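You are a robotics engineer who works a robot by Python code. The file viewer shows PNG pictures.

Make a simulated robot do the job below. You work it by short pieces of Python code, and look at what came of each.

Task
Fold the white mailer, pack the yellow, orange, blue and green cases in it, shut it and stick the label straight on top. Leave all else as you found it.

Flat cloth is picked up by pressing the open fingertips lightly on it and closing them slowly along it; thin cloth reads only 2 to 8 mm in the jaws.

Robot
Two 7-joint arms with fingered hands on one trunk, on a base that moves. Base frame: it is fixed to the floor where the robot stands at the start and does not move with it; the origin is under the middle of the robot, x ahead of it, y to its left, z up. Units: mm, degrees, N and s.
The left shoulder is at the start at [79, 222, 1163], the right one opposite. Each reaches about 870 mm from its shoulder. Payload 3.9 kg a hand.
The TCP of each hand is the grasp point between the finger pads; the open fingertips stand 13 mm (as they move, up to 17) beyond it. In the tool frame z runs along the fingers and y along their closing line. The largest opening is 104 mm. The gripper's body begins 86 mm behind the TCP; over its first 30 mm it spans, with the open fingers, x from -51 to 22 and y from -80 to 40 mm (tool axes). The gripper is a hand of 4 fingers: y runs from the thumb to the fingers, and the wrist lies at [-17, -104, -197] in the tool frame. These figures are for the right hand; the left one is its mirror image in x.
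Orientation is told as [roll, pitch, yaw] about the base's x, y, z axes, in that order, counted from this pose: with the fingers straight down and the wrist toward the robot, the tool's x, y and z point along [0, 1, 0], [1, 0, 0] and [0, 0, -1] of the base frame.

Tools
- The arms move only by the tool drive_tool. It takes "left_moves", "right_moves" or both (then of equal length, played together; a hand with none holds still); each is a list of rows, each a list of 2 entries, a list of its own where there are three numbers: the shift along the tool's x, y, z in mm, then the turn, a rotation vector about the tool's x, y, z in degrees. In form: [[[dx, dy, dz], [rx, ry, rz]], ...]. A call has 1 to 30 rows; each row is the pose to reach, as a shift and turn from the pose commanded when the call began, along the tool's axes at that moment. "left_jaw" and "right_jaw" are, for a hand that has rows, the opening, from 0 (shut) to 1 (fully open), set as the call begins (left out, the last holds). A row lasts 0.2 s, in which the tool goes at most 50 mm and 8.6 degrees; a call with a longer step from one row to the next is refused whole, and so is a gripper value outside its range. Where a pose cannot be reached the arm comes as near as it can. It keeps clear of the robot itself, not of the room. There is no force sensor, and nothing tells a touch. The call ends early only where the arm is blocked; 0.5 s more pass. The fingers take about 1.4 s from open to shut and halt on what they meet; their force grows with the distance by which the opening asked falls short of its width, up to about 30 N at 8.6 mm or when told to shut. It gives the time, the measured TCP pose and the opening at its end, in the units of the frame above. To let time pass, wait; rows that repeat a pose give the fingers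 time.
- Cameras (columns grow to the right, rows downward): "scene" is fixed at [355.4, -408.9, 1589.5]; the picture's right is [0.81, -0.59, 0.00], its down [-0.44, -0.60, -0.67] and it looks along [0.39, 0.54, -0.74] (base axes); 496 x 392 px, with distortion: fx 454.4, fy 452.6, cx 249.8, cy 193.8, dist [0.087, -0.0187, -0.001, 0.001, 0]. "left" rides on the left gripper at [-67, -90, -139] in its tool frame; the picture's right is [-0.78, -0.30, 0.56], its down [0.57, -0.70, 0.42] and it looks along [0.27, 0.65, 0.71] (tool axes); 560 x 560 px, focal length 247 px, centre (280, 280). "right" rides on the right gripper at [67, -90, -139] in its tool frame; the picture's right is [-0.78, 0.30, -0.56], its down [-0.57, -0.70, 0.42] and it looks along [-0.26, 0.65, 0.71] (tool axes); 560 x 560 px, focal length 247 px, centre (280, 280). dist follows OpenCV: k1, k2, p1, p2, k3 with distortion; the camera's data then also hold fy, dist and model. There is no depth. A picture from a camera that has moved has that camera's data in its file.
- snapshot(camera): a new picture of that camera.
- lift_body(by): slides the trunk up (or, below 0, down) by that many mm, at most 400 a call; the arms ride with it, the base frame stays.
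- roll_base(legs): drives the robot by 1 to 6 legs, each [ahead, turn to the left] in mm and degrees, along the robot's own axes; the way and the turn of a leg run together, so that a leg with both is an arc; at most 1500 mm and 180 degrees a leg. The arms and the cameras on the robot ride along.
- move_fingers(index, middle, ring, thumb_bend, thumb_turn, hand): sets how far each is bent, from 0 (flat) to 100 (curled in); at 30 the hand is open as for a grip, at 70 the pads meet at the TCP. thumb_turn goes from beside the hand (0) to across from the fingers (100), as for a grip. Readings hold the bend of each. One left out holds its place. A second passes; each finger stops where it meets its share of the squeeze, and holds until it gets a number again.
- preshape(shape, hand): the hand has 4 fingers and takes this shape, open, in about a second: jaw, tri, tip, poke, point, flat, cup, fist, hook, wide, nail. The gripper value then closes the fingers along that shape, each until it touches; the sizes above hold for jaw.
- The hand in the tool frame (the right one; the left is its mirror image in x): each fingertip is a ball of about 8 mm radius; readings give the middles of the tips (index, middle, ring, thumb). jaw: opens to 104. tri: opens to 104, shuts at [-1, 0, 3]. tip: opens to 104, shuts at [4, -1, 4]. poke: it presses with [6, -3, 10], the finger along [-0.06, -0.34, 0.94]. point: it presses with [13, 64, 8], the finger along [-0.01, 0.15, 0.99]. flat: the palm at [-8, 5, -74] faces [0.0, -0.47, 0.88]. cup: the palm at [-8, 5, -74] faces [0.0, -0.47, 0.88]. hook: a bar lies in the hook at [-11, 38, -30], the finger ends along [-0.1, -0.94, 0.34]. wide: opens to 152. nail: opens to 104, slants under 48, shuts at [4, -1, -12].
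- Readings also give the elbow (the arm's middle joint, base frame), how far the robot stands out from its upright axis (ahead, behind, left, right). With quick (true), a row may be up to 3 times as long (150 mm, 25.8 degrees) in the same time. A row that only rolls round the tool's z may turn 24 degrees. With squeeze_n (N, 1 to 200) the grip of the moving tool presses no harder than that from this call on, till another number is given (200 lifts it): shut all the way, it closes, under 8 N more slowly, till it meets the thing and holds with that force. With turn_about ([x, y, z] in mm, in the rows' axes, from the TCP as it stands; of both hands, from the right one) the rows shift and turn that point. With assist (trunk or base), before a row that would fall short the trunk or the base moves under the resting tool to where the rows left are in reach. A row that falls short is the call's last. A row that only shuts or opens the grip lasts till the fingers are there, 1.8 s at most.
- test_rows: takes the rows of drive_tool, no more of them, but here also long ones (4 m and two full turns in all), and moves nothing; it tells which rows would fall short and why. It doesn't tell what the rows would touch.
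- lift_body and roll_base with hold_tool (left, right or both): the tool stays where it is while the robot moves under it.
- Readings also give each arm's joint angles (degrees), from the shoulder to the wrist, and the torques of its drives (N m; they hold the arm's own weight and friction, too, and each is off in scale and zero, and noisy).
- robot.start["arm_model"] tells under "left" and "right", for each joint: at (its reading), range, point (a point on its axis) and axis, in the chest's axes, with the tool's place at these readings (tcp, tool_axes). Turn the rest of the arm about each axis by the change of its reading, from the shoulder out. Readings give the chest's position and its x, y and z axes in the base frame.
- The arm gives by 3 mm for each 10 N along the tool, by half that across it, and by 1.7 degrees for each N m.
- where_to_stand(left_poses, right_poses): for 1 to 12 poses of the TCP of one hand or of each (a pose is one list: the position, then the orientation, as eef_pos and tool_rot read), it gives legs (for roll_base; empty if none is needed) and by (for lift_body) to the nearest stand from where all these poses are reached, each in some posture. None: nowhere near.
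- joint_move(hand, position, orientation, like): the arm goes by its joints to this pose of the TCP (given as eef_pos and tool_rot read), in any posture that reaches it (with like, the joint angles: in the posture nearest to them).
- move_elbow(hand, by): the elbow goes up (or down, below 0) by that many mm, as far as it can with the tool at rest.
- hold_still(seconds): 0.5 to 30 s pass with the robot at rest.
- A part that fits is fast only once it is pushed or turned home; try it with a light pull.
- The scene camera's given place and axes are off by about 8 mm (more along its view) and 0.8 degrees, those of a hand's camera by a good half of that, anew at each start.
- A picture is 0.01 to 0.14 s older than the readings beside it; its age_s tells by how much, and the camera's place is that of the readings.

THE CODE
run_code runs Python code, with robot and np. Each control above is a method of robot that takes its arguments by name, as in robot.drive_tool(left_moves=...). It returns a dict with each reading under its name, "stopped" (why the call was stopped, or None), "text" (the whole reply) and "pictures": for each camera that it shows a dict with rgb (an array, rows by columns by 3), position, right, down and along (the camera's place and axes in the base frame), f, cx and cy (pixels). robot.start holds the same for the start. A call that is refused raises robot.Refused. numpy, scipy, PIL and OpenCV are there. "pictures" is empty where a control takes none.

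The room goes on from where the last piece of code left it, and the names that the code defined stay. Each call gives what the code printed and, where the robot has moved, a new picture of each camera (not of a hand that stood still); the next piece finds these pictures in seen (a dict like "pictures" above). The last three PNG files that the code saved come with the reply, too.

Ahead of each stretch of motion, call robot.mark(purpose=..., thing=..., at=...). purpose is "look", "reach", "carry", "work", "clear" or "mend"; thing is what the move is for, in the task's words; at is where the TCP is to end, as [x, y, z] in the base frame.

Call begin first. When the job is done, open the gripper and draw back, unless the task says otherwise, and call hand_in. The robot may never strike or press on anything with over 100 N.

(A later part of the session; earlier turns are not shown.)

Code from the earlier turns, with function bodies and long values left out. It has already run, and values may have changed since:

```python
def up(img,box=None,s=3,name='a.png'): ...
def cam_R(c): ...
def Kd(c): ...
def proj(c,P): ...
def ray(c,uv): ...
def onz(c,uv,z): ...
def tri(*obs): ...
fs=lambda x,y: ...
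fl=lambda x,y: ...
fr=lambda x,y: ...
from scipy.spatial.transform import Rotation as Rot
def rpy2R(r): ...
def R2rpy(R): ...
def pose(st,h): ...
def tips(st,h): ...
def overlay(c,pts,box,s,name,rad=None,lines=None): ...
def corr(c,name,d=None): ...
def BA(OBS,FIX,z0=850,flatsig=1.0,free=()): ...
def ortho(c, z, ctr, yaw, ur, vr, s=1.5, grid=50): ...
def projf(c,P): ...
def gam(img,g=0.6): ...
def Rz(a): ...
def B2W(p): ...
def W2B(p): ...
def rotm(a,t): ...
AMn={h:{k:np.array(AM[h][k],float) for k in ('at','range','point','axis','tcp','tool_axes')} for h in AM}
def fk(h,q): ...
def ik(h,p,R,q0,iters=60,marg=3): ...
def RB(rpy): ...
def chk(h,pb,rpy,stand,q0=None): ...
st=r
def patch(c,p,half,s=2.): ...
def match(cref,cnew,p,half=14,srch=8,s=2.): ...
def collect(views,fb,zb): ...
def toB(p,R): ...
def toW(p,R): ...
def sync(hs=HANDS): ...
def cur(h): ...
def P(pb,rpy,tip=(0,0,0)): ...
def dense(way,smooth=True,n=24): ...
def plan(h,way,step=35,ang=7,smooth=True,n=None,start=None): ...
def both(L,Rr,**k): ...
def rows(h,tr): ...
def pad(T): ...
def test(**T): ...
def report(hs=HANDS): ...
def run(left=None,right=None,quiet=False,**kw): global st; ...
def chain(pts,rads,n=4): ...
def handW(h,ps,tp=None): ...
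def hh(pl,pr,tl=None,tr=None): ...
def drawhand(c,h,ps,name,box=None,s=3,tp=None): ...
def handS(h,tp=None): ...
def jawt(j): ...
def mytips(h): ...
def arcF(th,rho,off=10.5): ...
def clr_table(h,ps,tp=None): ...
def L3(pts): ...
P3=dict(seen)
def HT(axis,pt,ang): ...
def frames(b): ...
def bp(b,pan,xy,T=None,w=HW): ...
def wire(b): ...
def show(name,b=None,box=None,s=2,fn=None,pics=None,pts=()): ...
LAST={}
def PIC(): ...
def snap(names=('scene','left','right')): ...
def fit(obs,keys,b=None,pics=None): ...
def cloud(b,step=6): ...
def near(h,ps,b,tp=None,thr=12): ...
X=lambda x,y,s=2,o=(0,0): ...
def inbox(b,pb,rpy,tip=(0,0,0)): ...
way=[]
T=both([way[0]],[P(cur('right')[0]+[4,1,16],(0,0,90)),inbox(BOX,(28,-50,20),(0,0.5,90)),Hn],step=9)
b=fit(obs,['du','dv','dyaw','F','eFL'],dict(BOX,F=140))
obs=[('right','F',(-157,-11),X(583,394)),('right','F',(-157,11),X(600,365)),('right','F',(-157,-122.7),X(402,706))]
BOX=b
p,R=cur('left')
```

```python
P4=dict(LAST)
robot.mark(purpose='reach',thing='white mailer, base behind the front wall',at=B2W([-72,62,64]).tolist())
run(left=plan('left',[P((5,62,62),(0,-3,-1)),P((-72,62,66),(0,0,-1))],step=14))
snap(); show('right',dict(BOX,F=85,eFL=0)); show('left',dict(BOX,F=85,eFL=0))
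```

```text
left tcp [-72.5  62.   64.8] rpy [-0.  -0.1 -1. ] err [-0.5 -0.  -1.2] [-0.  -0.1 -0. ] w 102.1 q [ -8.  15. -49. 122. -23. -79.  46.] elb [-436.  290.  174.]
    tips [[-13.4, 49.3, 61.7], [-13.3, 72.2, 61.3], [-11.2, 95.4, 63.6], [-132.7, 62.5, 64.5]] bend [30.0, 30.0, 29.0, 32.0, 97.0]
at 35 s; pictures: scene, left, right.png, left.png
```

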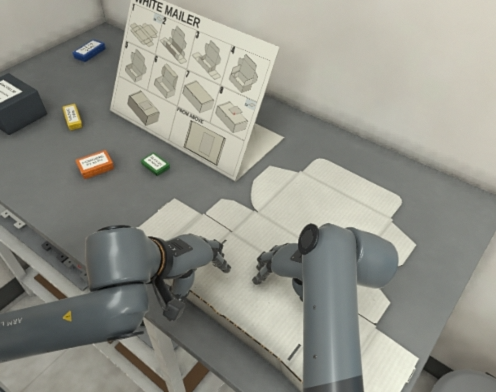

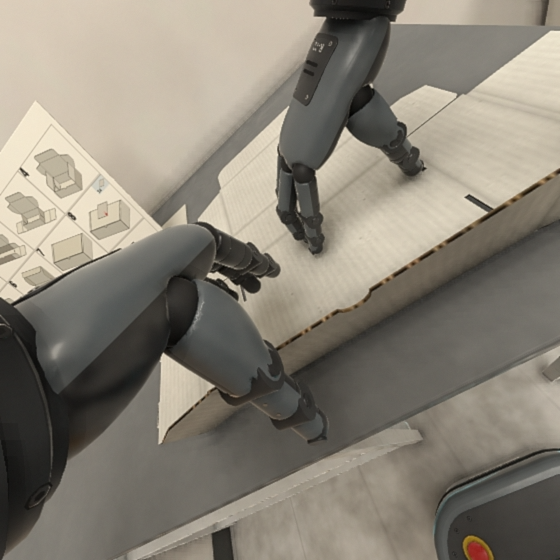

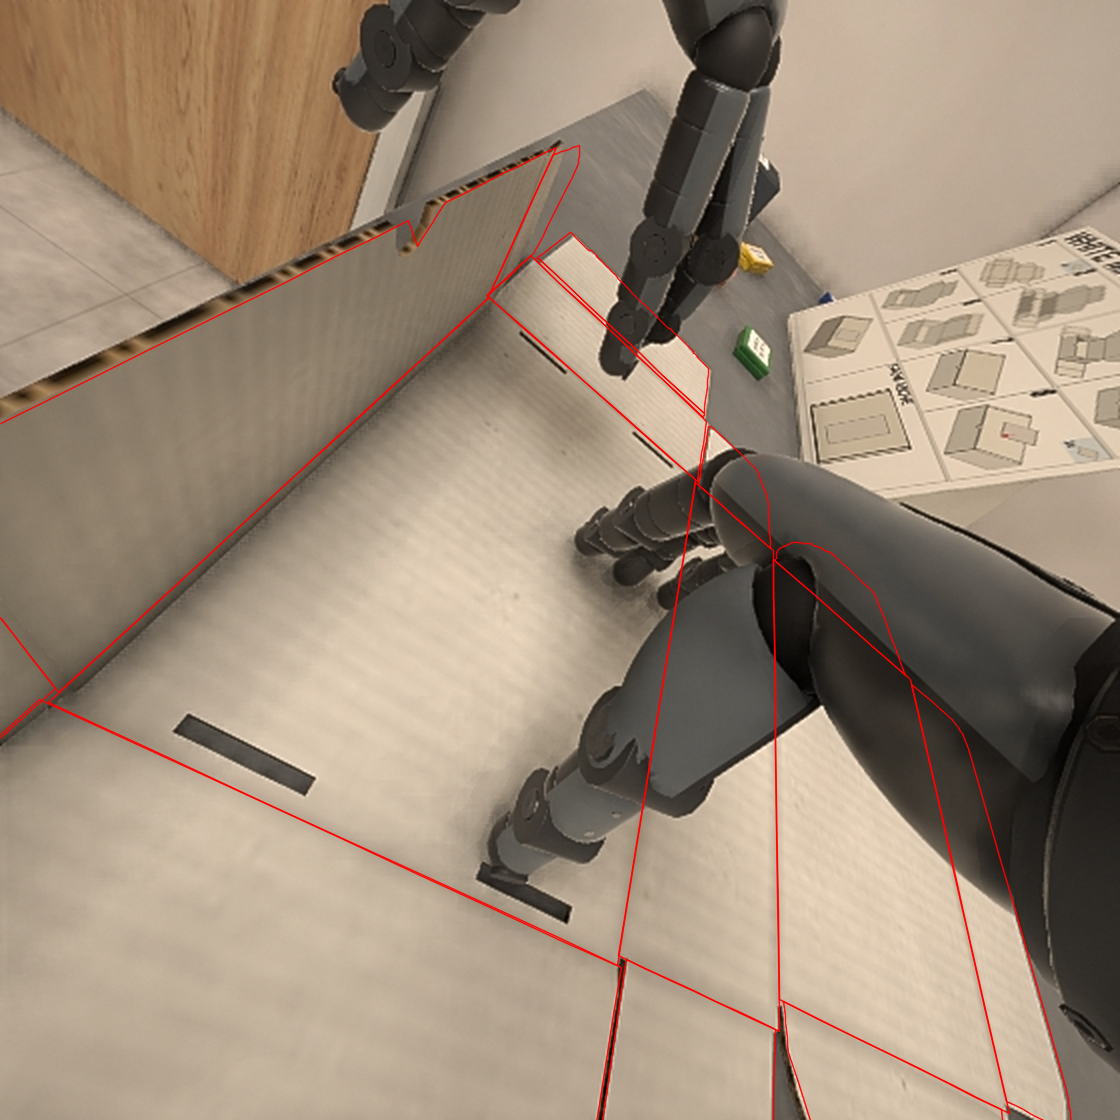

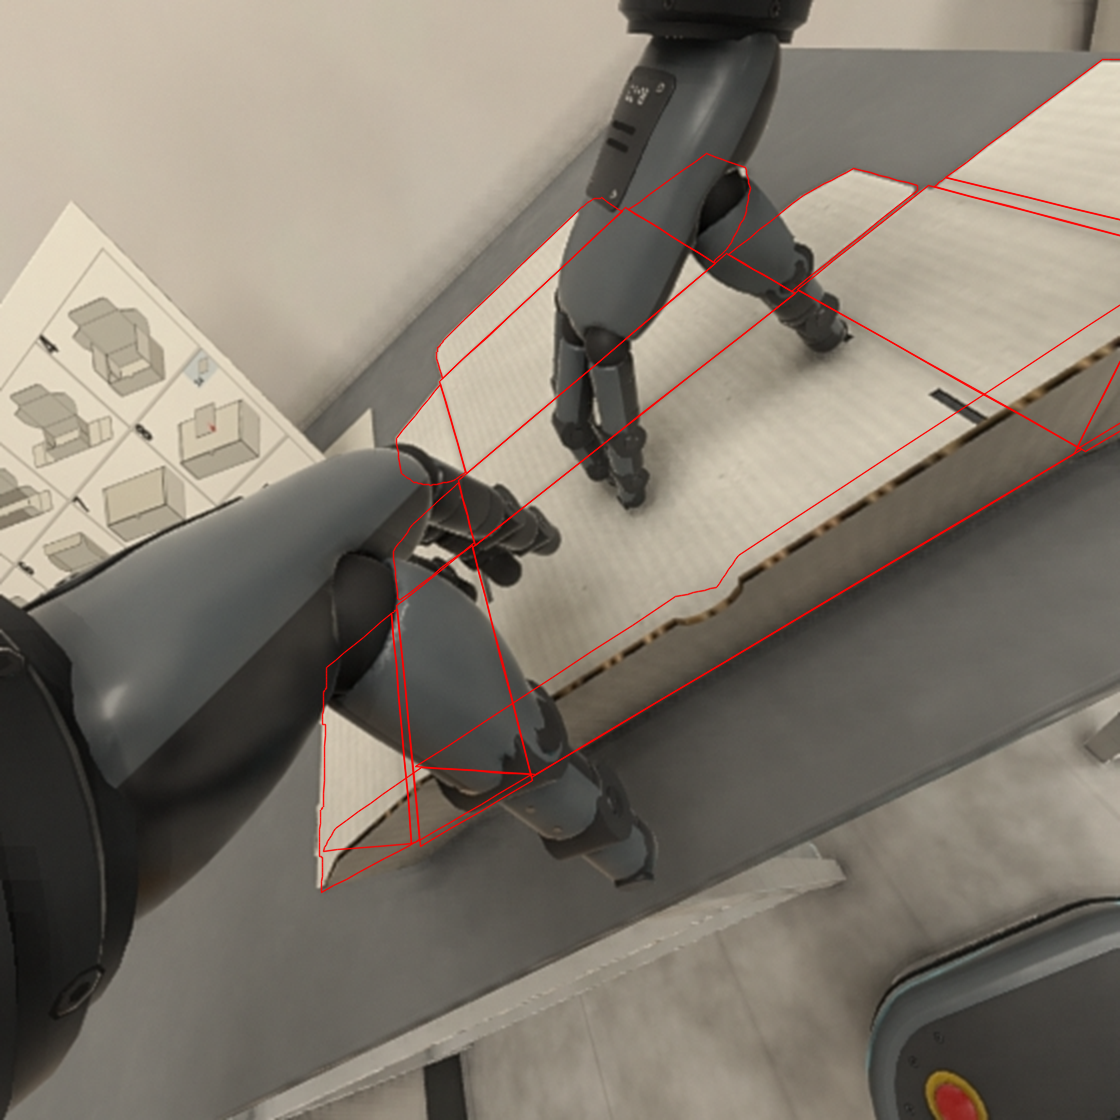

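```python
HW=1.8
obs=[('right','base',(59.7,-119),X(569,914)),('right','base',(-59.7,-119),X(182,724)),('right','base',(-26.5,-119),X(311,787)),('right','base',(26.5,119),X(634,433)),('right','base',(-59.7,119),X(521,333)),('right','base',(83.5,-123),X(623,959)),
('right','F',(-157,-11),X(396,215)),('right','F',(-157,11),X(432,201)),('right','F',(-157,122.7),X(553,145)),('left','F',(-157,-11),X(741,577)),('left','F',(-157,11),X(676,620)),('left','base',(-26.5,-119),X(934,393)),
('left','eFL',(-138.5,199.5),X(325,882)),('left','eFL',(-151,175),X(338,856))]
BOX=fit(obs,['du','dv','dyaw','F','eFL'],dict(BOX,F=80))
obs=[('right','F',(-157,-11),X(545,471)),('right','F',(-157,11),X(564,433)),('right','F',(-157,-122.7),X(380,800)),('right','eFL',(-138.5,199.5),X(623,216)),('right','eFL',(-88,199.5),X(537,210))]
fit(obs,['F','eFL'],dict(BOX,F=145),P4)
up(LAST['left']['rgb'],(270,130,440,270),7,'a.png'); up(LAST['right']['rgb'],(220,330,330,460),8,'b.png'); up(LAST['right']['rgb'],(150,0,380,200),6,'c.png')
```

```text
{'du': 7.0, 'dv': 0.8, 'dyaw': -2.0, 'F': 79.9, 'eFL': -8.9} res [ 1.3  1.3  0.  -2.  -0.3 -1.   1.2  0.3  1.2  0.   2.1  1.4 -0.  -4.9  1.6 -6.  -0.5 -1.9 -0.2 -3.3 -0.3 -4.3  0.  -2.8 -0.2  0.4 -1.3 -0.2]
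{'F': 145.7, 'eFL': -21.4} res [ 7.1 -3.3  6.1 -1.2  5.8 -0.2  3.7  0.8  5.  -1.1]
at 35 s; pictures: a.png, b.png, c.png
```

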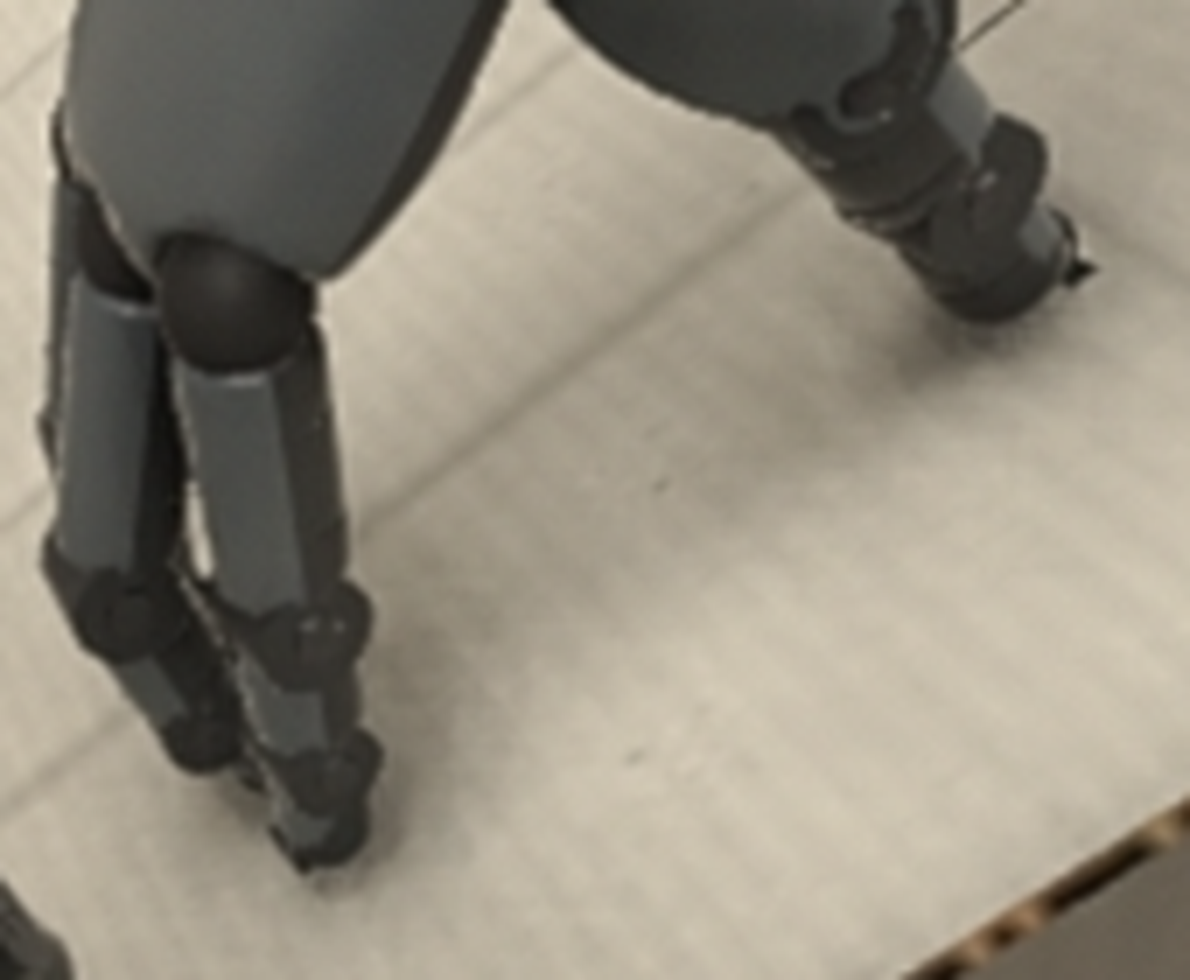

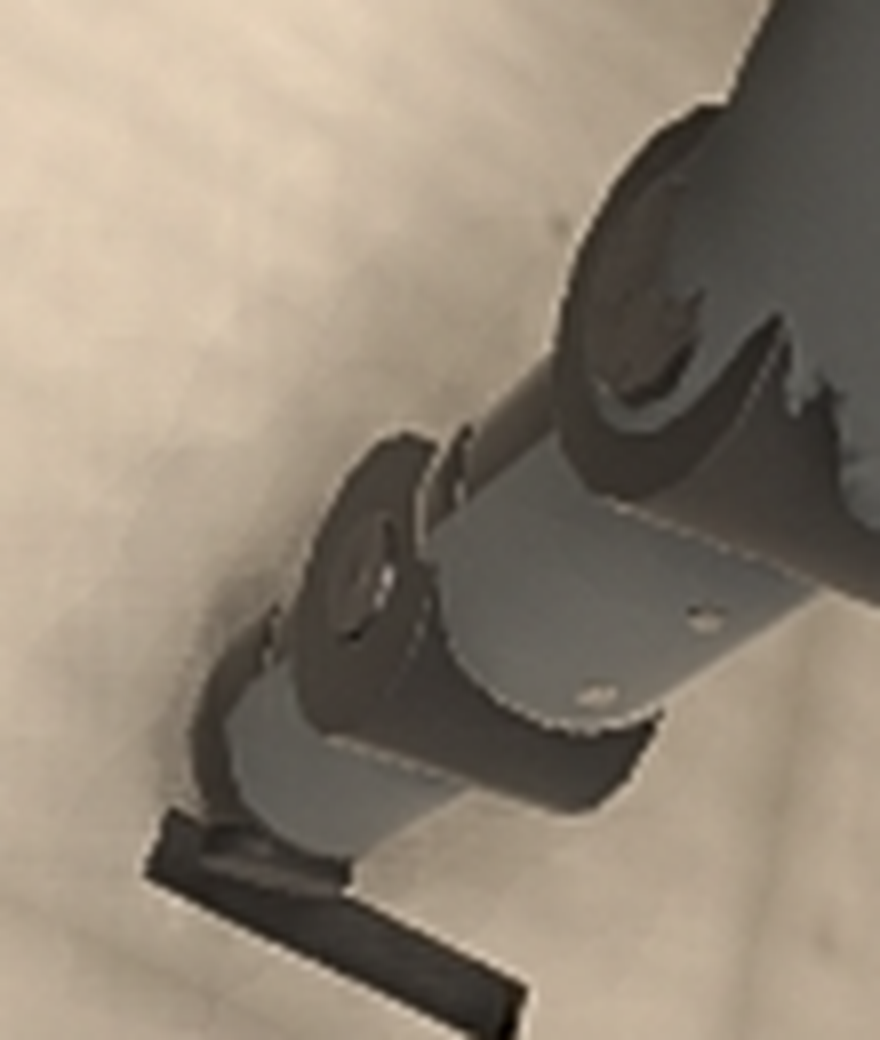

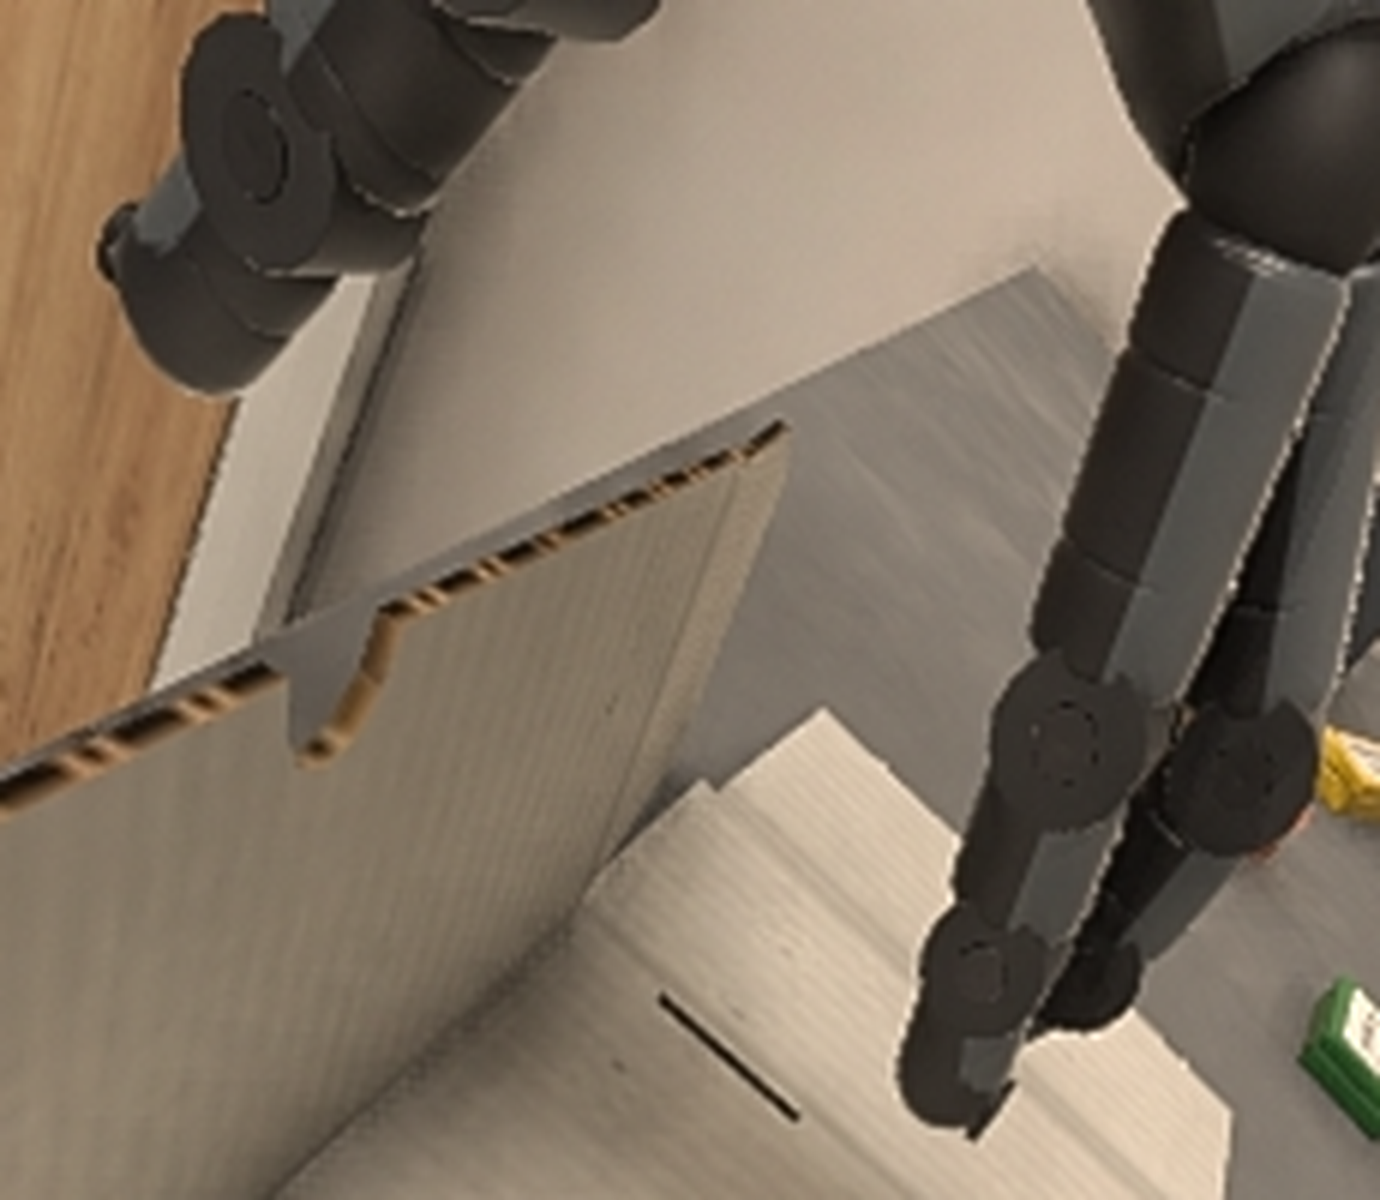

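```python
HW=0.8
_fr=frames
def frames(b):
    T=_fr(b)
    if b.get('roll',0):
        G=T['base']; M=G@HT((1,0,0),(0,125 if b['roll']<0 else -125,0),b['roll'])@np.linalg.inv(G)
        T={k:M@v for k,v in T.items()}
    return T
FLAT=np.array([[13,103,-27],[-11,106,-24],[-37,102,-30],[45,-10,-45.]])
def onpanel(b,pan,xy,n=0):
    return bp(b,pan,xy,w=HW+n)
# left pinch on the front wall
def pinchF(b,v,rho=52,up=0):
    T=frames(b); p=bp(b,'F',(-81-rho,v),T); R=T['base'][:3,:3]@RB((0,-(90-b['F']),0))
    return p+[0,0,up],R
Lp=pinchF(BOX,-38)
bT=dict(BOX,roll=-11,dv=BOX['dv']-15,du=BOX['du']-15); bD=dict(BOX,dv=-28,du=-18,dyaw=0)
Lt=pinchF(bT,-38); Ld=pinchF(bD,-38); Lh=inbox(bD,(-76,-38,4),(0,3,0))
IT=FLAT[0]
Rpre=P((150,-250,40),(0,0,62),IT); Rin=inbox(bD,(176,-124,13),(0,0,68),IT)
print(near('right',Rpre,bT,FLAT,25),near('right',Rin,dict(bD,roll=-11),FLAT,25))
def arcB(b,th,rho,v,rpy,off=9.5):
    t=np.radians(th); return inbox(b,(81+rho*np.cos(t)+off*np.sin(t),v,HW+rho*np.sin(t)-off*np.cos(t)),rpy,IT)
def backpath(b):
    o=[]
    for th in range(20,153,11):
        rho=np.interp(th,[20,60,100,130],[95,92,70,62]); v=np.interp(th,[20,60,90],[-122,-105,-90])
        o.append((th,arcB(b,th,rho,v,(0,np.interp(th,[0,105,150],[0,0,18]),np.interp(th,[20,75,110],[70,88,97])))))
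    return o
for th,w in backpath(bD):
    bb=dict(bD,B=min(th,146),lid=min(0,130-min(th,146)))
    print(th,near('right',w,bb,FLAT,4),hh(Lh,w,None,FLAT), near('left',Lh,bb,None,0))
T=both([P((-78,20,75),(0,-5,-1)),Lp],[P((38,-60,70),(0,0,86)),P((70,-200,110),(0,0,72)),Rpre])
print([hh(a,b)[0] for a,b in zip(T['left'],T['right'])])
test(left=T['left']+[Lt,Lt,Ld,Lh],right=T['right']+[Rpre,Rin,Rin,Rin]+[w for _,w in backpath(bD)])
```

```text
{} {'mid-eBR': 20, 'idx-eBR': -2, 'palm-eBR': 3, 'mid-dR': 12, 'ring-dR': 11, 'idx-dR': 14}
20 {'idx-lid': 4, 'mid-dR': -9, 'ring-dR': -9, 'idx-dR': -9} (np.float64(188.4), 'idx', 'idx') {'mid-base': -7, 'ring-base': -7, 'idx-base': -8, 'thumb-F': -10}
31 {'idx-lid': 1, 'mid-dR': -10, 'ring-dR': -10, 'idx-dR': -8} (np.float64(181.7), 'idx', 'idx') {'mid-base': -7, 'ring-base': -7, 'idx-base': -8, 'thumb-F': -10}
42 {'idx-lid': -2, 'mid-dR': -10, 'ring-dR': -6, 'idx-dR': -9} (np.float64(172.6), 'idx', 'idx') {'mid-base': -7, 'ring-base': -7, 'idx-base': -8, 'thumb-F': -10}
53 {'idx-lid': -3, 'mid-dR': -10, 'ring-dR': 0, 'idx-dR': -10, 'palm-dR': 1} (np.float64(161.2), 'idx', 'idx') {'mid-base': -7, 'ring-base': -7, 'idx-base': -8, 'thumb-F': -10}
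64 {'idx-lid': -4, 'mid-dR': -9, 'idx-dR': -10, 'palm-dR': -8} (np.float64(147.2), 'idx', 'idx') {'mid-base': -7, 'ring-base': -7, 'idx-base': -8, 'thumb-F': -10}
75 {'idx-B': 4, 'idx-lid': -3, 'idx-dR': -11, 'palm-dR': -13} (np.float64(130.4), 'idx', 'idx') {'mid-base': -7, 'ring-base': -7, 'idx-base': -8, 'thumb-F': -10}
86 {'idx-B': 1, 'idx-lid': -1, 'idx-dR': -4, 'palm-dR': -2} (np.float64(113.8), 'idx', 'idx') {'mid-base': -7, 'ring-base': -7, 'idx-base': -8, 'thumb-F': -10}
97 {'idx-B': 1, 'idx-lid': 1, 'idx-dR': 3} (np.float64(99.1), 'idx', 'idx') {'mid-base': -7, 'ring-base': -7, 'idx-base': -8, 'thumb-F': -10}
108 {'idx-B': 1, 'idx-lid': 3} (np.float64(86.5), 'idx', 'idx') {'mid-base': -7, 'ring-base': -7, 'idx-base': -8, 'thumb-F': -10}
119 {'idx-B': 1} (np.float64(75.0), 'idx', 'idx') {'mid-base': -7, 'ring-base': -7, 'idx-base': -8, 'thumb-F': -10}
130 {'idx-B': 1} (np.float64(65.1), 'idx', 'idx') {'mid-base': -7, 'ring-base': -7, 'idx-base': -8, 'thumb-F': -10}
141 {'idx-B': 1} (np.float64(55.7), 'idx', 'idx') {'mid-base': -7, 'ring-base': -7, 'idx-base': -8, 'thumb-F': -10, 'wrist-tuck': -1}
152 {'idx-B': -5, 'idx-lid': 4} (np.float64(48.3), 'idx', 'idx') {'mid-base': -7, 'ring-base': -7, 'idx-base': -8, 'thumb-F': -10, 'wrist-tuck': -6}
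[np.float64(41.4), np.float64(38.4), np.float64(50.5), np.float64(74.4), np.float64(99.7), np.float64(125.9), np.float64(153.0), np.float64(179.2), np.float64(203.0), np.float64(224.8), np.float64(245.2), np.float64(264.0), np.float64(273.0)]
every row is in reach
left fingertips at the last pose, as now bent (base frame): [[590.0, -168.0, 850.0], [583.0, -145.0, 849.0], [578.0, -122.0, 852.0], [472.0, -189.0, 858.0]]
right fingertips at the last pose, as now bent (base frame): [[669.0, -238.0, 876.0], [689.0, -229.0, 874.0], [711.0, -218.0, 878.0], [724.0, -338.0, 915.0]]
at 37 s; pictures: scene
```

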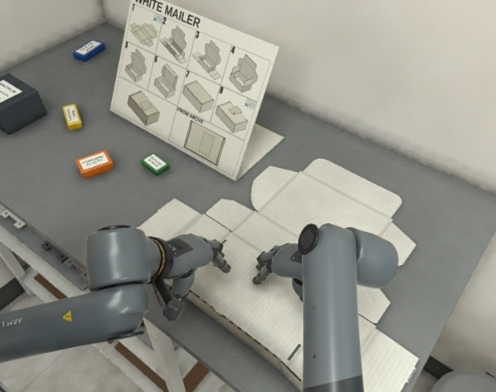

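```python
Rpre=P((160,-255,42),(0,0,68),IT)
T=both([P((-78,30,76),(0,-4,-1)),P((-80,-25,66),(0,-9,-2)),Lp],[P((38,-56,60),(0,0,86)),P((70,-200,100),(0,0,74)),Rpre],step=30)
print([near('right',w,BOX,None,5) for w in T['right']])
robot.mark(purpose='reach',thing='white mailer, front wall and lid',at=B2W(Lp[0]).tolist())
run(**T,left_jaw=0.55)
st=robot.preshape(shape='flat',hand='right')
run(left=[Lp],left_jaw=0.0)
print(st['right_fingertips'],st['left_fingertips'],st['right_bend'])
```

```text
[{'mid-base': 4, 'idx-base': 5}, {}, {}, {}, {}, {}, {}, {}, {}, {}, {}, {}, {}, {}, {}]
left tcp [-82.5 -34.4  52.4] rpy [  0.2 -10.1  -2.2] err [ 1.6 -0.3  0.4] [ 0.2 -0.1 -0.2] w 58.3 q [ -0.  13. -66. 110. -38. -77.  66.] elb [-398.  278.  172.]
    tips [[-46.9, -46.1, 54.6], [-45.3, -24.3, 54.9], [-45.2, -3.4, 58.9], [-119.1, -33.3, 42.5]] bend [48.0, 48.0, 48.0, 47.0, 100.0]
right tcp [ 134.  -350.8   15.8] rpy [-0.  -0.1 68.1] err [0.5 4.5 0.8] [ 0.1 -0.   0.1] w 97.2 q [ 31.  35.  -4.  57.  71. -80. -77.] elb [-224. -352.  276.]
    tips [[144.3, -291.8, 13.3], [166.5, -299.6, 12.3], [189.0, -308.4, 15.6], [111.7, -407.5, 14.6]] bend [30.0, 30.0, 30.0, 35.0, 97.0]
left tcp [-82.6 -34.5  52.2] rpy [  0.2 -10.1  -2.2] err [ 1.5 -0.5  0.2] [ 0.2 -0.1 -0.2] w 0.2 q [ -0.  13. -66. 110. -38. -77.  66.] elb [-398.  278.  172.]
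    tips [[-78.2, -42.0, 49.1], [-77.6, -23.9, 50.6], [-76.9, -4.5, 50.9], [-92.4, -34.6, 47.6]] bend [70.0, 71.0, 71.0, 69.0, 100.0]
[[17.6, 94.8, -24.2], [-10.9, 106.0, -20.1], [-38.6, 97.3, -23.5], [40.8, 55.9, -46.7]] [[-7.3, 4.1, 3.9], [10.8, 4.3, 2.4], [30.2, 4.2, 2.2], [-0.4, -10.4, 2.8]] [0.0, 0.0, 1.0, 70.0, 0.0]
at 44 s; pictures: scene, right, left
```

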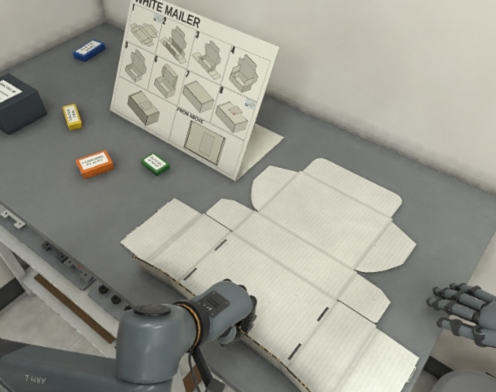

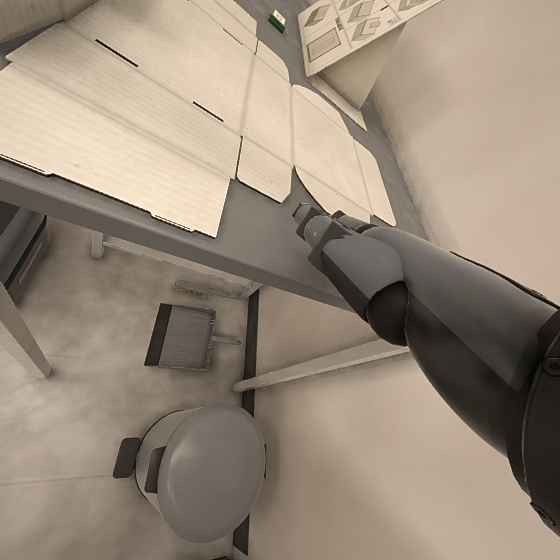

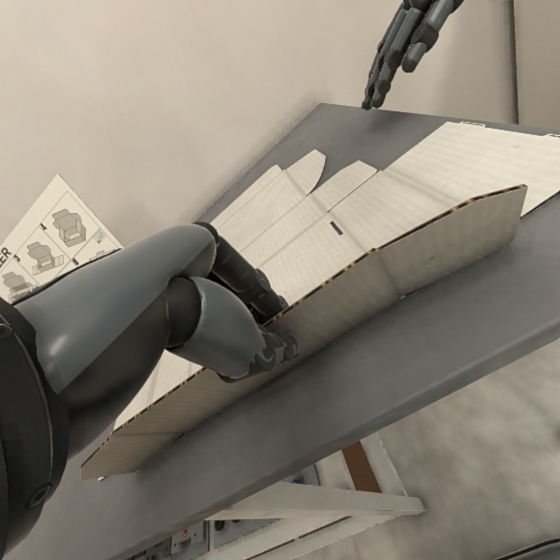

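```python
sync(['right'])
FLAT=mytips('right'); IT=FLAT[0]
bD=dict(BOX,dv=-28,du=-18,dyaw=0)
bT=dict(bD,roll=-13,dv=-14,du=-8,dyaw=-1)
Lt=pinchF(bT,-38)
print(near('right',cur('right'),bT,FLAT,30))
robot.mark(purpose='work',thing='white mailer, tilt it to get under the lid',at=B2W(Lt[0]).tolist())
run(left=plan('left',[Lt],step=10,ang=3))
snap(); show('right',bT); show('scene',bT,s=3)
```

```text
{}
left tcp [-99.  -34.4  88.3] rpy [-13.   -9.7   1. ] err [-0.8  0.1  0.9] [ 0.2  0.1 -0.3] w 0.2 q [ -6.  17. -64. 121. -35. -71.  70.] elb [-431.  300.  173.]
    tips [[-94.5, -42.3, 86.9], [-94.6, -23.9, 84.4], [-94.6, -4.8, 81.8], [-108.4, -34.5, 85.1]] bend [70.0, 71.0, 71.0, 69.0, 100.0]
at 45 s; pictures: scene, left, right.png, scene.png
```

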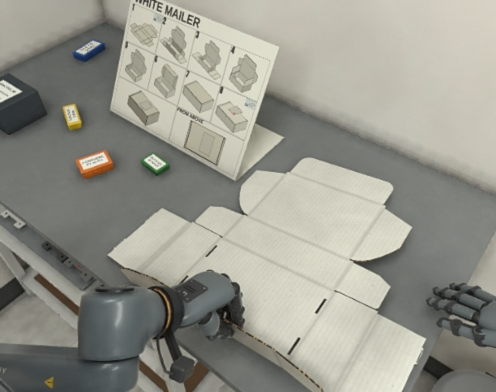

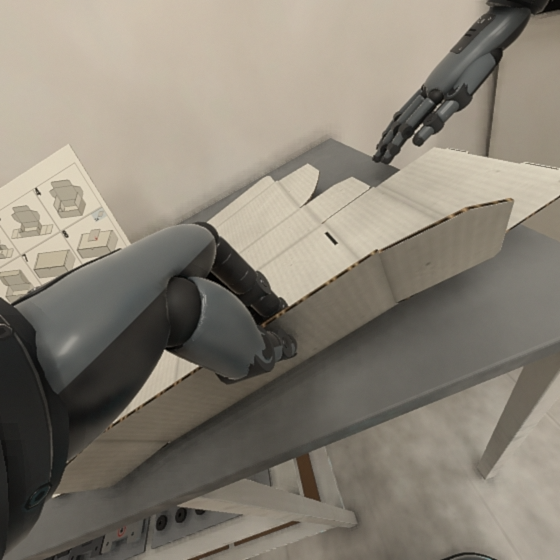

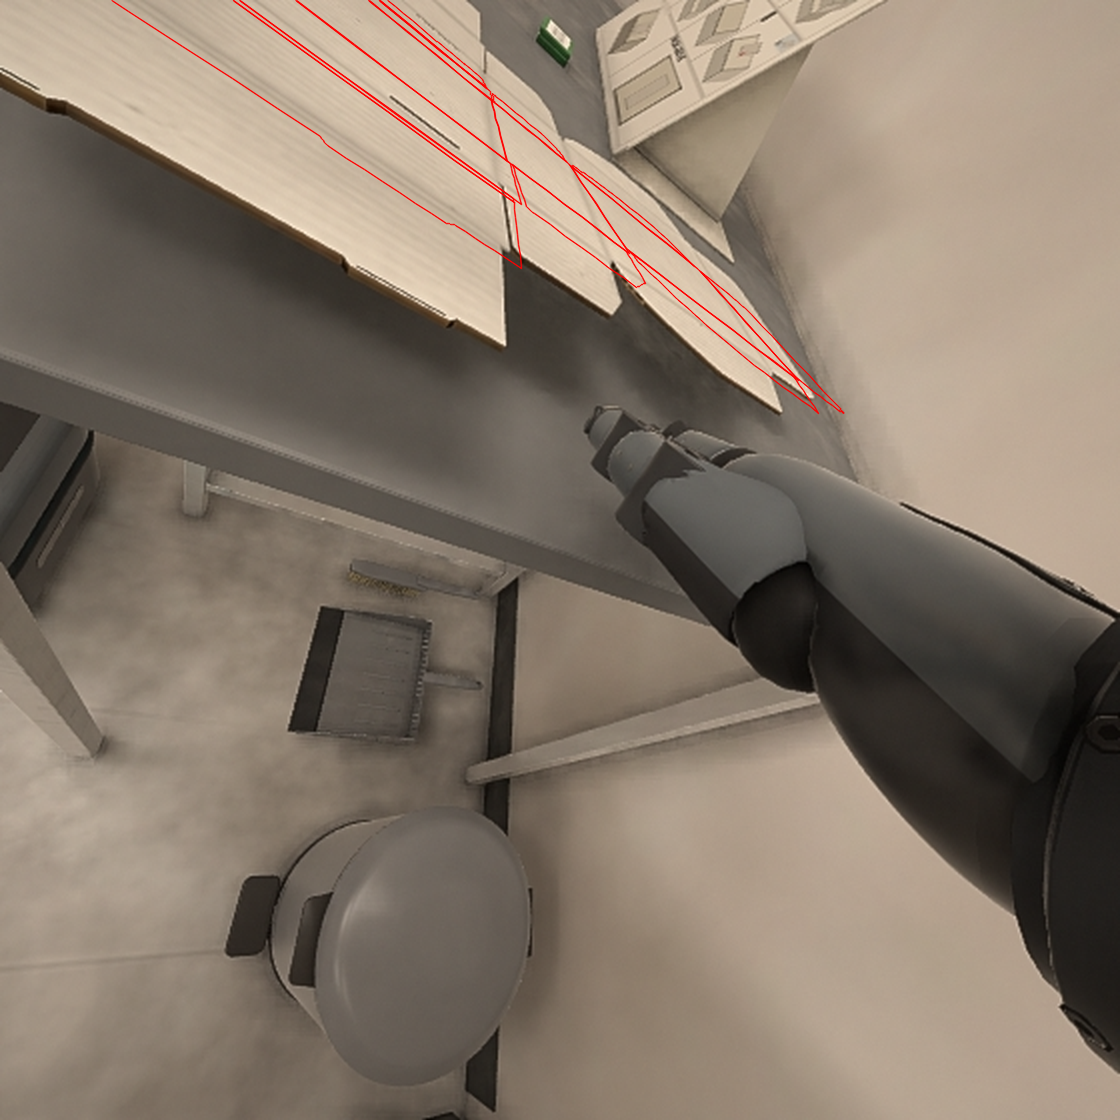

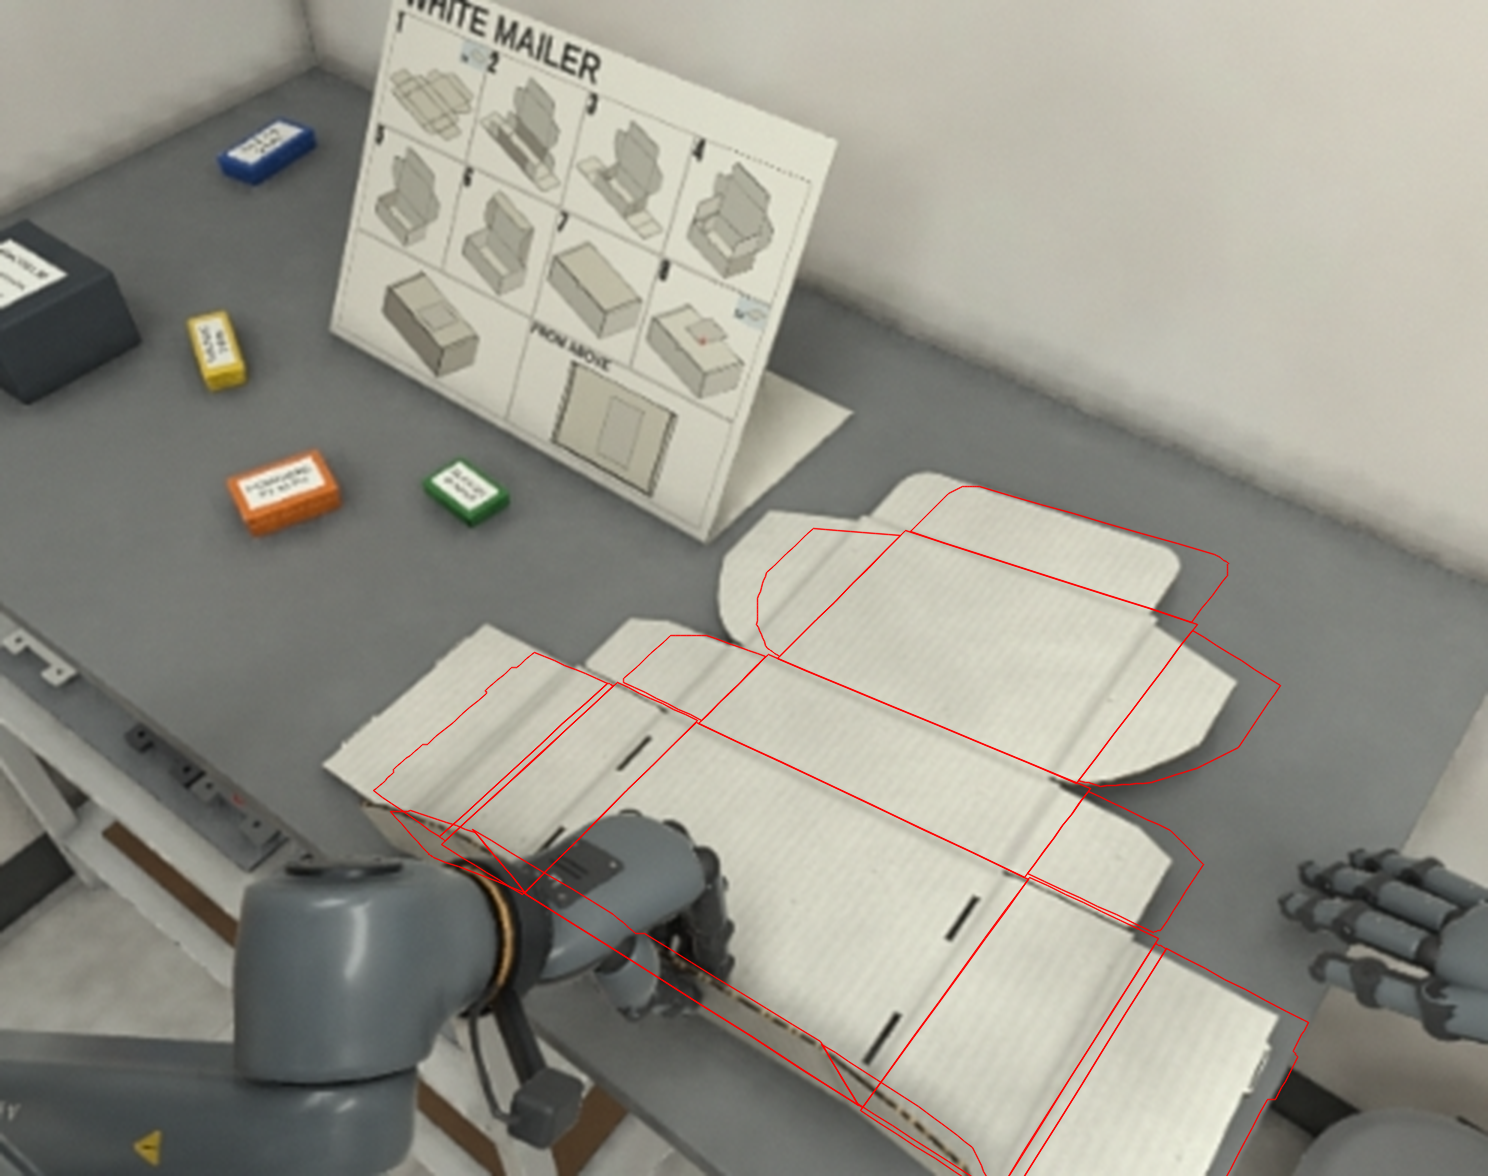

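```python
def TRI(**o):
    p,e=tri(*[(corr(LAST[n],n),uv) for n,uv in o.items()]); return W2B(p).round(1),e
S3=lambda x,y:X(x,y,3)
print('dR a',TRI(scene=S3(1237,683),right=X(781,409),left=(319,169)))
print('dR b',TRI(scene=S3(1200,746),right=X(724,376)))
print('ear c',TRI(scene=S3(1172,861),right=X(613,315),left=(370,186)))
print('inner back',TRI(scene=S3(1279,1018),right=X(505,346),left=(436,147)))
print('lidhinge R',TRI(scene=S3(1052,779),right=X(614,263)))
print('slot',TRI(scene=S3(977,897),right=X(458,148),left=(326,233)))
print('lidfront R',TRI(scene=S3(1157,622),right=X(775,374)))
obs=[('scene','dR',(286,-180),S3(1237,683)),('right','dR',(286,-180),X(781,409)),('scene','eBR',(138.5,-199.5),S3(1172,861)),('right','eBR',(138.5,-199.5),X(613,315)),('scene','base',(59.7,-119),S3(977,897)),('right','base',(59.7,-119),X(458,148)),
('scene','base',(59.7,119),S3(650,737)),('scene','lid',(315,114),S3(862,516)),('scene','lid',(315,-114),S3(1157,622)),('scene','iR',(76,-280),S3(1279,1018)),('right','iR',(76,-280),X(505,346))]
bT=fit(obs,['du','dv','dyaw','roll','B','SR'],bT)
```

```text
dR a (array([ 271.8, -173.8,   45.1]), [10.3, 6.2, 15.7])
dR b (array([ 223. , -169.8,   46.8]), [1.1, 1.1])
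ear c (array([ 126.9, -199.2,   47. ]), [11.4, 8.7, 19.0])
inner back (array([  73. , -275.5,   64.5]), [1.5, 0.5, 1.3])
lidhinge R (array([ 152. , -108.6,   38.7]), [0.5, 0.5])
slot (array([  51.6, -114.7,   42. ]), [0.8, 0.3, 0.6])
lidfront R (array([ 306.4, -103.4,   39.6]), [1.3, 1.3])
{'du': -11.4, 'dv': -0.2, 'dyaw': 2.0, 'roll': -9.2, 'B': -0.4, 'SR': -1.3} res [-0.2 -0.4  0.7  0.8 -0.4 -0.5  0.2 -1.7 -0.4  0.5  0.1  2.4  1.   1.9  1.1  2.2 -0.9 -0.7 -1.3 -0.  -0.2 -0.2]
at 45 s; pictures: none, as the robot has not moved
```

```python
fax=np.array([0,.86,.51]); fax/=np.linalg.norm(fax)
def RF(pitch,yaw,roll=0,h='right'): return RB((0,pitch,yaw))@Rot.from_rotvec(fax*roll,degrees=True).as_matrix()
bT0=dict(bT,roll=0,B=0,SR=0)
Rin=inbox(bT0,(200,-128,14),RF(-7,78),IT)
Rmid=inbox(bT0,(188,-200,16),RF(-7,75),IT)
TR=plan('right',[Rmid,Rin],step=15)
for w in TR: print(near('right',w,bT,FLAT,6),clr_table('right',w,FLAT))
bD=dict(BOX,du=-14,dv=-26,dyaw=0)
def backpath(b,ths=range(20,153,11)):
    o=[]
    for th in ths:
        rho=np.interp(th,[20,55,105,130],[112,100,70,62]); v=np.interp(th,[20,60,90],[-112,-100,-88])
        o.append((th,arcB(b,th,rho,v,RF(np.interp(th,[20,60,105,150],[-7,-5,0,15]),np.interp(th,[20,75,110],[80,90,98]),np.interp(th,[20,45,90,115,150],[0,8,42,42,22])))))
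    return o
Lh=inbox(bD,(-80,-38,4),(0,3,0))
for th,w in backpath(bD):
    bb=dict(bD,B=min(th,146),lid=min(0,130-min(th,146)))
    print(th,near('right',w,bb,FLAT,4),float(hh(Lh,w,None,FLAT)[0]),clr_table('right',w,FLAT))
test(right=TR+[w for _,w in backpath(bD)])
```

```text
{} (25.0, 'mid')
{} (19.2, 'mid')
{} (13.8, 'mid')
{} (9.3, 'mid')
{} (6.1, 'mid')
{} (4.9, 'mid')
{} (4.9, 'mid')
{} (4.3, 'mid')
{} (3.8, 'mid')
{'idx-dR': 5} (3.5, 'mid')
{'mid-dR': -1, 'ring-dR': 3, 'idx-dR': -4} (3.3, 'mid')
{'mid-dR': -2, 'ring-dR': -2, 'idx-dR': -6} (3.3, 'mid')
20 {'idx-lid': -4, 'mid-dR': -10, 'ring-dR': -9, 'idx-dR': -8} 192.3 (19.5, 'mid')
31 {'idx-lid': -5, 'mid-dR': -10, 'ring-dR': -11, 'idx-dR': -8} 185.0 (36.0, 'mid')
42 {'idx-lid': -7, 'mid-dR': -11, 'ring-dR': -1, 'idx-dR': -8, 'palm-dR': -2} 176.4 (48.9, 'ring')
53 {'idx-lid': -6, 'mid-dR': -6, 'idx-dR': -10, 'palm-dR': -7} 167.3 (54.7, 'ring')
64 {'idx-lid': -4, 'thumb-dR': 3, 'idx-dR': -11, 'palm-dR': -15} 152.5 (53.9, 'ring')
75 {'idx-lid': 1, 'thumb-dR': -4, 'idx-dR': -4, 'palm-dR': -2} 135.1 (49.2, 'ring')
86 {'idx-B': 2, 'idx-lid': 1, 'thumb-dR': -11} 118.0 (41.6, 'ring')
97 {'idx-B': 1, 'thumb-lid': -2, 'idx-lid': 1, 'thumb-dR': -7} 102.6 (34.8, 'ring')
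108 {'idx-B': 1, 'thumb-lid': 1, 'idx-lid': 3, 'thumb-dR': -1} 89.3 (28.5, 'ring')
119 {'idx-B': 1} 77.5 (24.4, 'ring')
130 {'idx-B': 1} 67.6 (21.2, 'ring')
141 {'idx-B': 1} 58.1 (19.1, 'ring')
152 {'mid-B': -3, 'idx-B': -5} 50.4 (14.2, 'ring')
right hand would fall short: row 5, 6, 7, 8, 9, 10, 11, 12 (row 5: the arm is stretched; short by 17.0 mm and 2.0 degrees; another posture of the arm reaches the last pose; with assist the robot looks for a place from which the rows are in reach)
right fingertips at the last pose, as now bent (base frame): [[651.0, -191.0, 889.0], [675.0, -178.0, 875.0], [705.0, -182.0, 874.0], [641.0, -223.0, 928.0]]
at 45 s; pictures: scene
```

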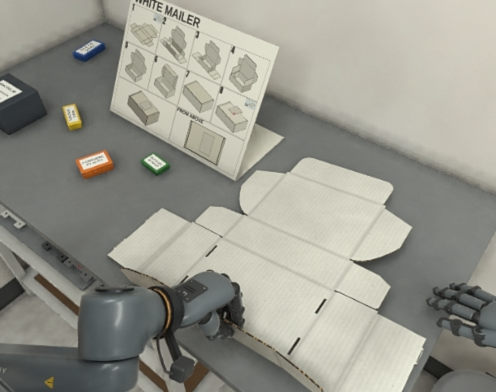

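```python
def chest():
    return np.array(st['chest position'],float),np.array(st['chest axes'],float).T
def ikB(h,ps,dz=0,q0=None,du=0):
    p,R=toW(ps[0]-[du,0,0],ps[1]); c,A=chest()
    q,e,a,pts=ik(h,A.T@(p-c-[0,0,dz]),A.T@R,q0 if q0 is not None else st[h+'_joint angles'])
    return q,e,a,W2B(pts@A.T+c+[0,0,dz])+[du,0,0]
def reachd(h,ps,dz=0):
    c,A=chest(); sh=W2B(A@AMn[h]['point'][1]+c+[0,0,dz]); wr=ps[0]+ps[1]@np.array([-17 if h=='right' else 17,-104,-197]); return round(float(np.linalg.norm(wr-sh)))
print([reachd('right',w) for w in TR]); print([reachd('right',w) for _,w in backpath(bD)])
print([reachd('right',w,-80) for w in TR]); print([reachd('right',w,-80) for _,w in backpath(bD)])
print(reachd('right',cur('right')),st['right_joint angles'])
for w in (cur('left'),Lh): print(ikB('left',w,-80)[:3],reachd('left',w,-80))
for w in (TR[-1],backpath(bD)[6][1],backpath(bD)[-1][1]): r=ikB('right',w,-80); print(r[:3],r[3][3])
```

```text
[618, 629, 639, 649, 658, 665, 668, 669, 669, 669, 669, 668]
[650, 641, 631, 624, 617, 610, 607, 602, 597, 581, 563, 545, 531]
[590, 600, 610, 619, 627, 634, 637, 638, 638, 638, 637, 637]
[619, 612, 604, 598, 591, 584, 580, 575, 569, 554, 537, 518, 504]
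613 [30.6, 35.4, -4.3, 56.8, 71.0, -80.0, -77.2]
(array([ -5.1,  10.1, -63.2, 129.6, -34.1, -83. ,  59.1]), np.float64(0.004653439661378819), np.float64(0.0009215166814225883)) 296
(array([  2.7,   1. , -62.7, 109.6, -27.1, -92.6,  57.4]), np.float64(0.0037053264533691787), np.float64(0.0019380591931814906)) 393
(array([ 47.4,  26.6, -11.8,  43.5,  75.6, -81.2, -81.6]), np.float64(0.0011812936742507892), np.float64(0.0004846645074399992)) [-153.5 -294.2  231.6]
(array([  36.5,   41. ,  -19.9,   74.8,   94.8, -101.2,  -36.3]), np.float64(0.05015327756150338), np.float64(0.011383534941497684)) [-203.4 -367.2  222.8]
(array([ 29.1,  47.1, -26.7,  99.2,  80.6, -97.7, -39.9]), np.float64(0.057403711753591304), np.float64(0.011852346748548445)) [-238.7 -395.9  217. ]
at 45 s; pictures: none, as the robot has not moved
```

```python
p,R=cur('left'); Lt2=(p+[-32,-18,3],R)
bT2=dict(bT,du=bT['du']-32,dv=bT['dv']-18)
Rmid=inbox(dict(bT2,roll=0),(188,-215,17),RF(-7,74),IT)
T=both([Lt2],[Rmid],step=10)
test(**T)
robot.mark(purpose='reach',thing='white mailer, under the lid',at=B2W(Rmid[0]).tolist())
run(**T)
snap(); show('right',bT2); show('scene',bT2,s=3)
```

```text
right hand would fall short: row 6 (row 6: the arm is stretched; short by 4.0 mm and 1.0 degrees; the last pose is in reach with the trunk moved by -150.0 mm; with assist the robot looks for a place from which the rows are in reach)
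left fingertips at the last pose, as now bent (base frame): [[498.0, -175.0, 941.0], [493.0, -158.0, 939.0], [487.0, -140.0, 937.0], [482.0, -173.0, 939.0]]
right fingertips at the last pose, as now bent (base frame): [[813.0, -262.0, 868.0], [840.0, -249.0, 865.0], [868.0, -258.0, 868.0], [790.0, -304.0, 886.0]]
left tcp [-131.2  -50.4   90.8] rpy [-13.1  -9.8   1.1] err [-1.   2.1  0.4] [ 0.1 -0.  -0.2] w 0.2 q [ -8.  17. -69. 121. -40. -73.  72.] elb [-445.  295.  172.]
    tips [[-126.7, -58.4, 89.4], [-126.9, -39.8, 86.3], [-127.7, -21.0, 84.4], [-140.6, -50.6, 87.6]] bend [70.0, 71.0, 71.0, 69.0, 100.0]
right tcp [ 143.8 -321.6  -18.9] rpy [ 0.  -7.  76.1] err [-3.1 -2.3 -0.3] [ 0.  -0.   0.1] w 95.9 q [  51.   33.  -24.   18.   94.  -77. -104.] elb [-147. -314.  333.]
    tips [[150.5, -228.7, 15.6], [179.1, -224.5, 14.0], [203.8, -239.9, 16.3], [116.2, -263.4, 34.3]] bend [0.0, 0.0, 1.0, 70.0, 0.0]
at 48 s; pictures: scene, right, left, right.png, scene.png
```

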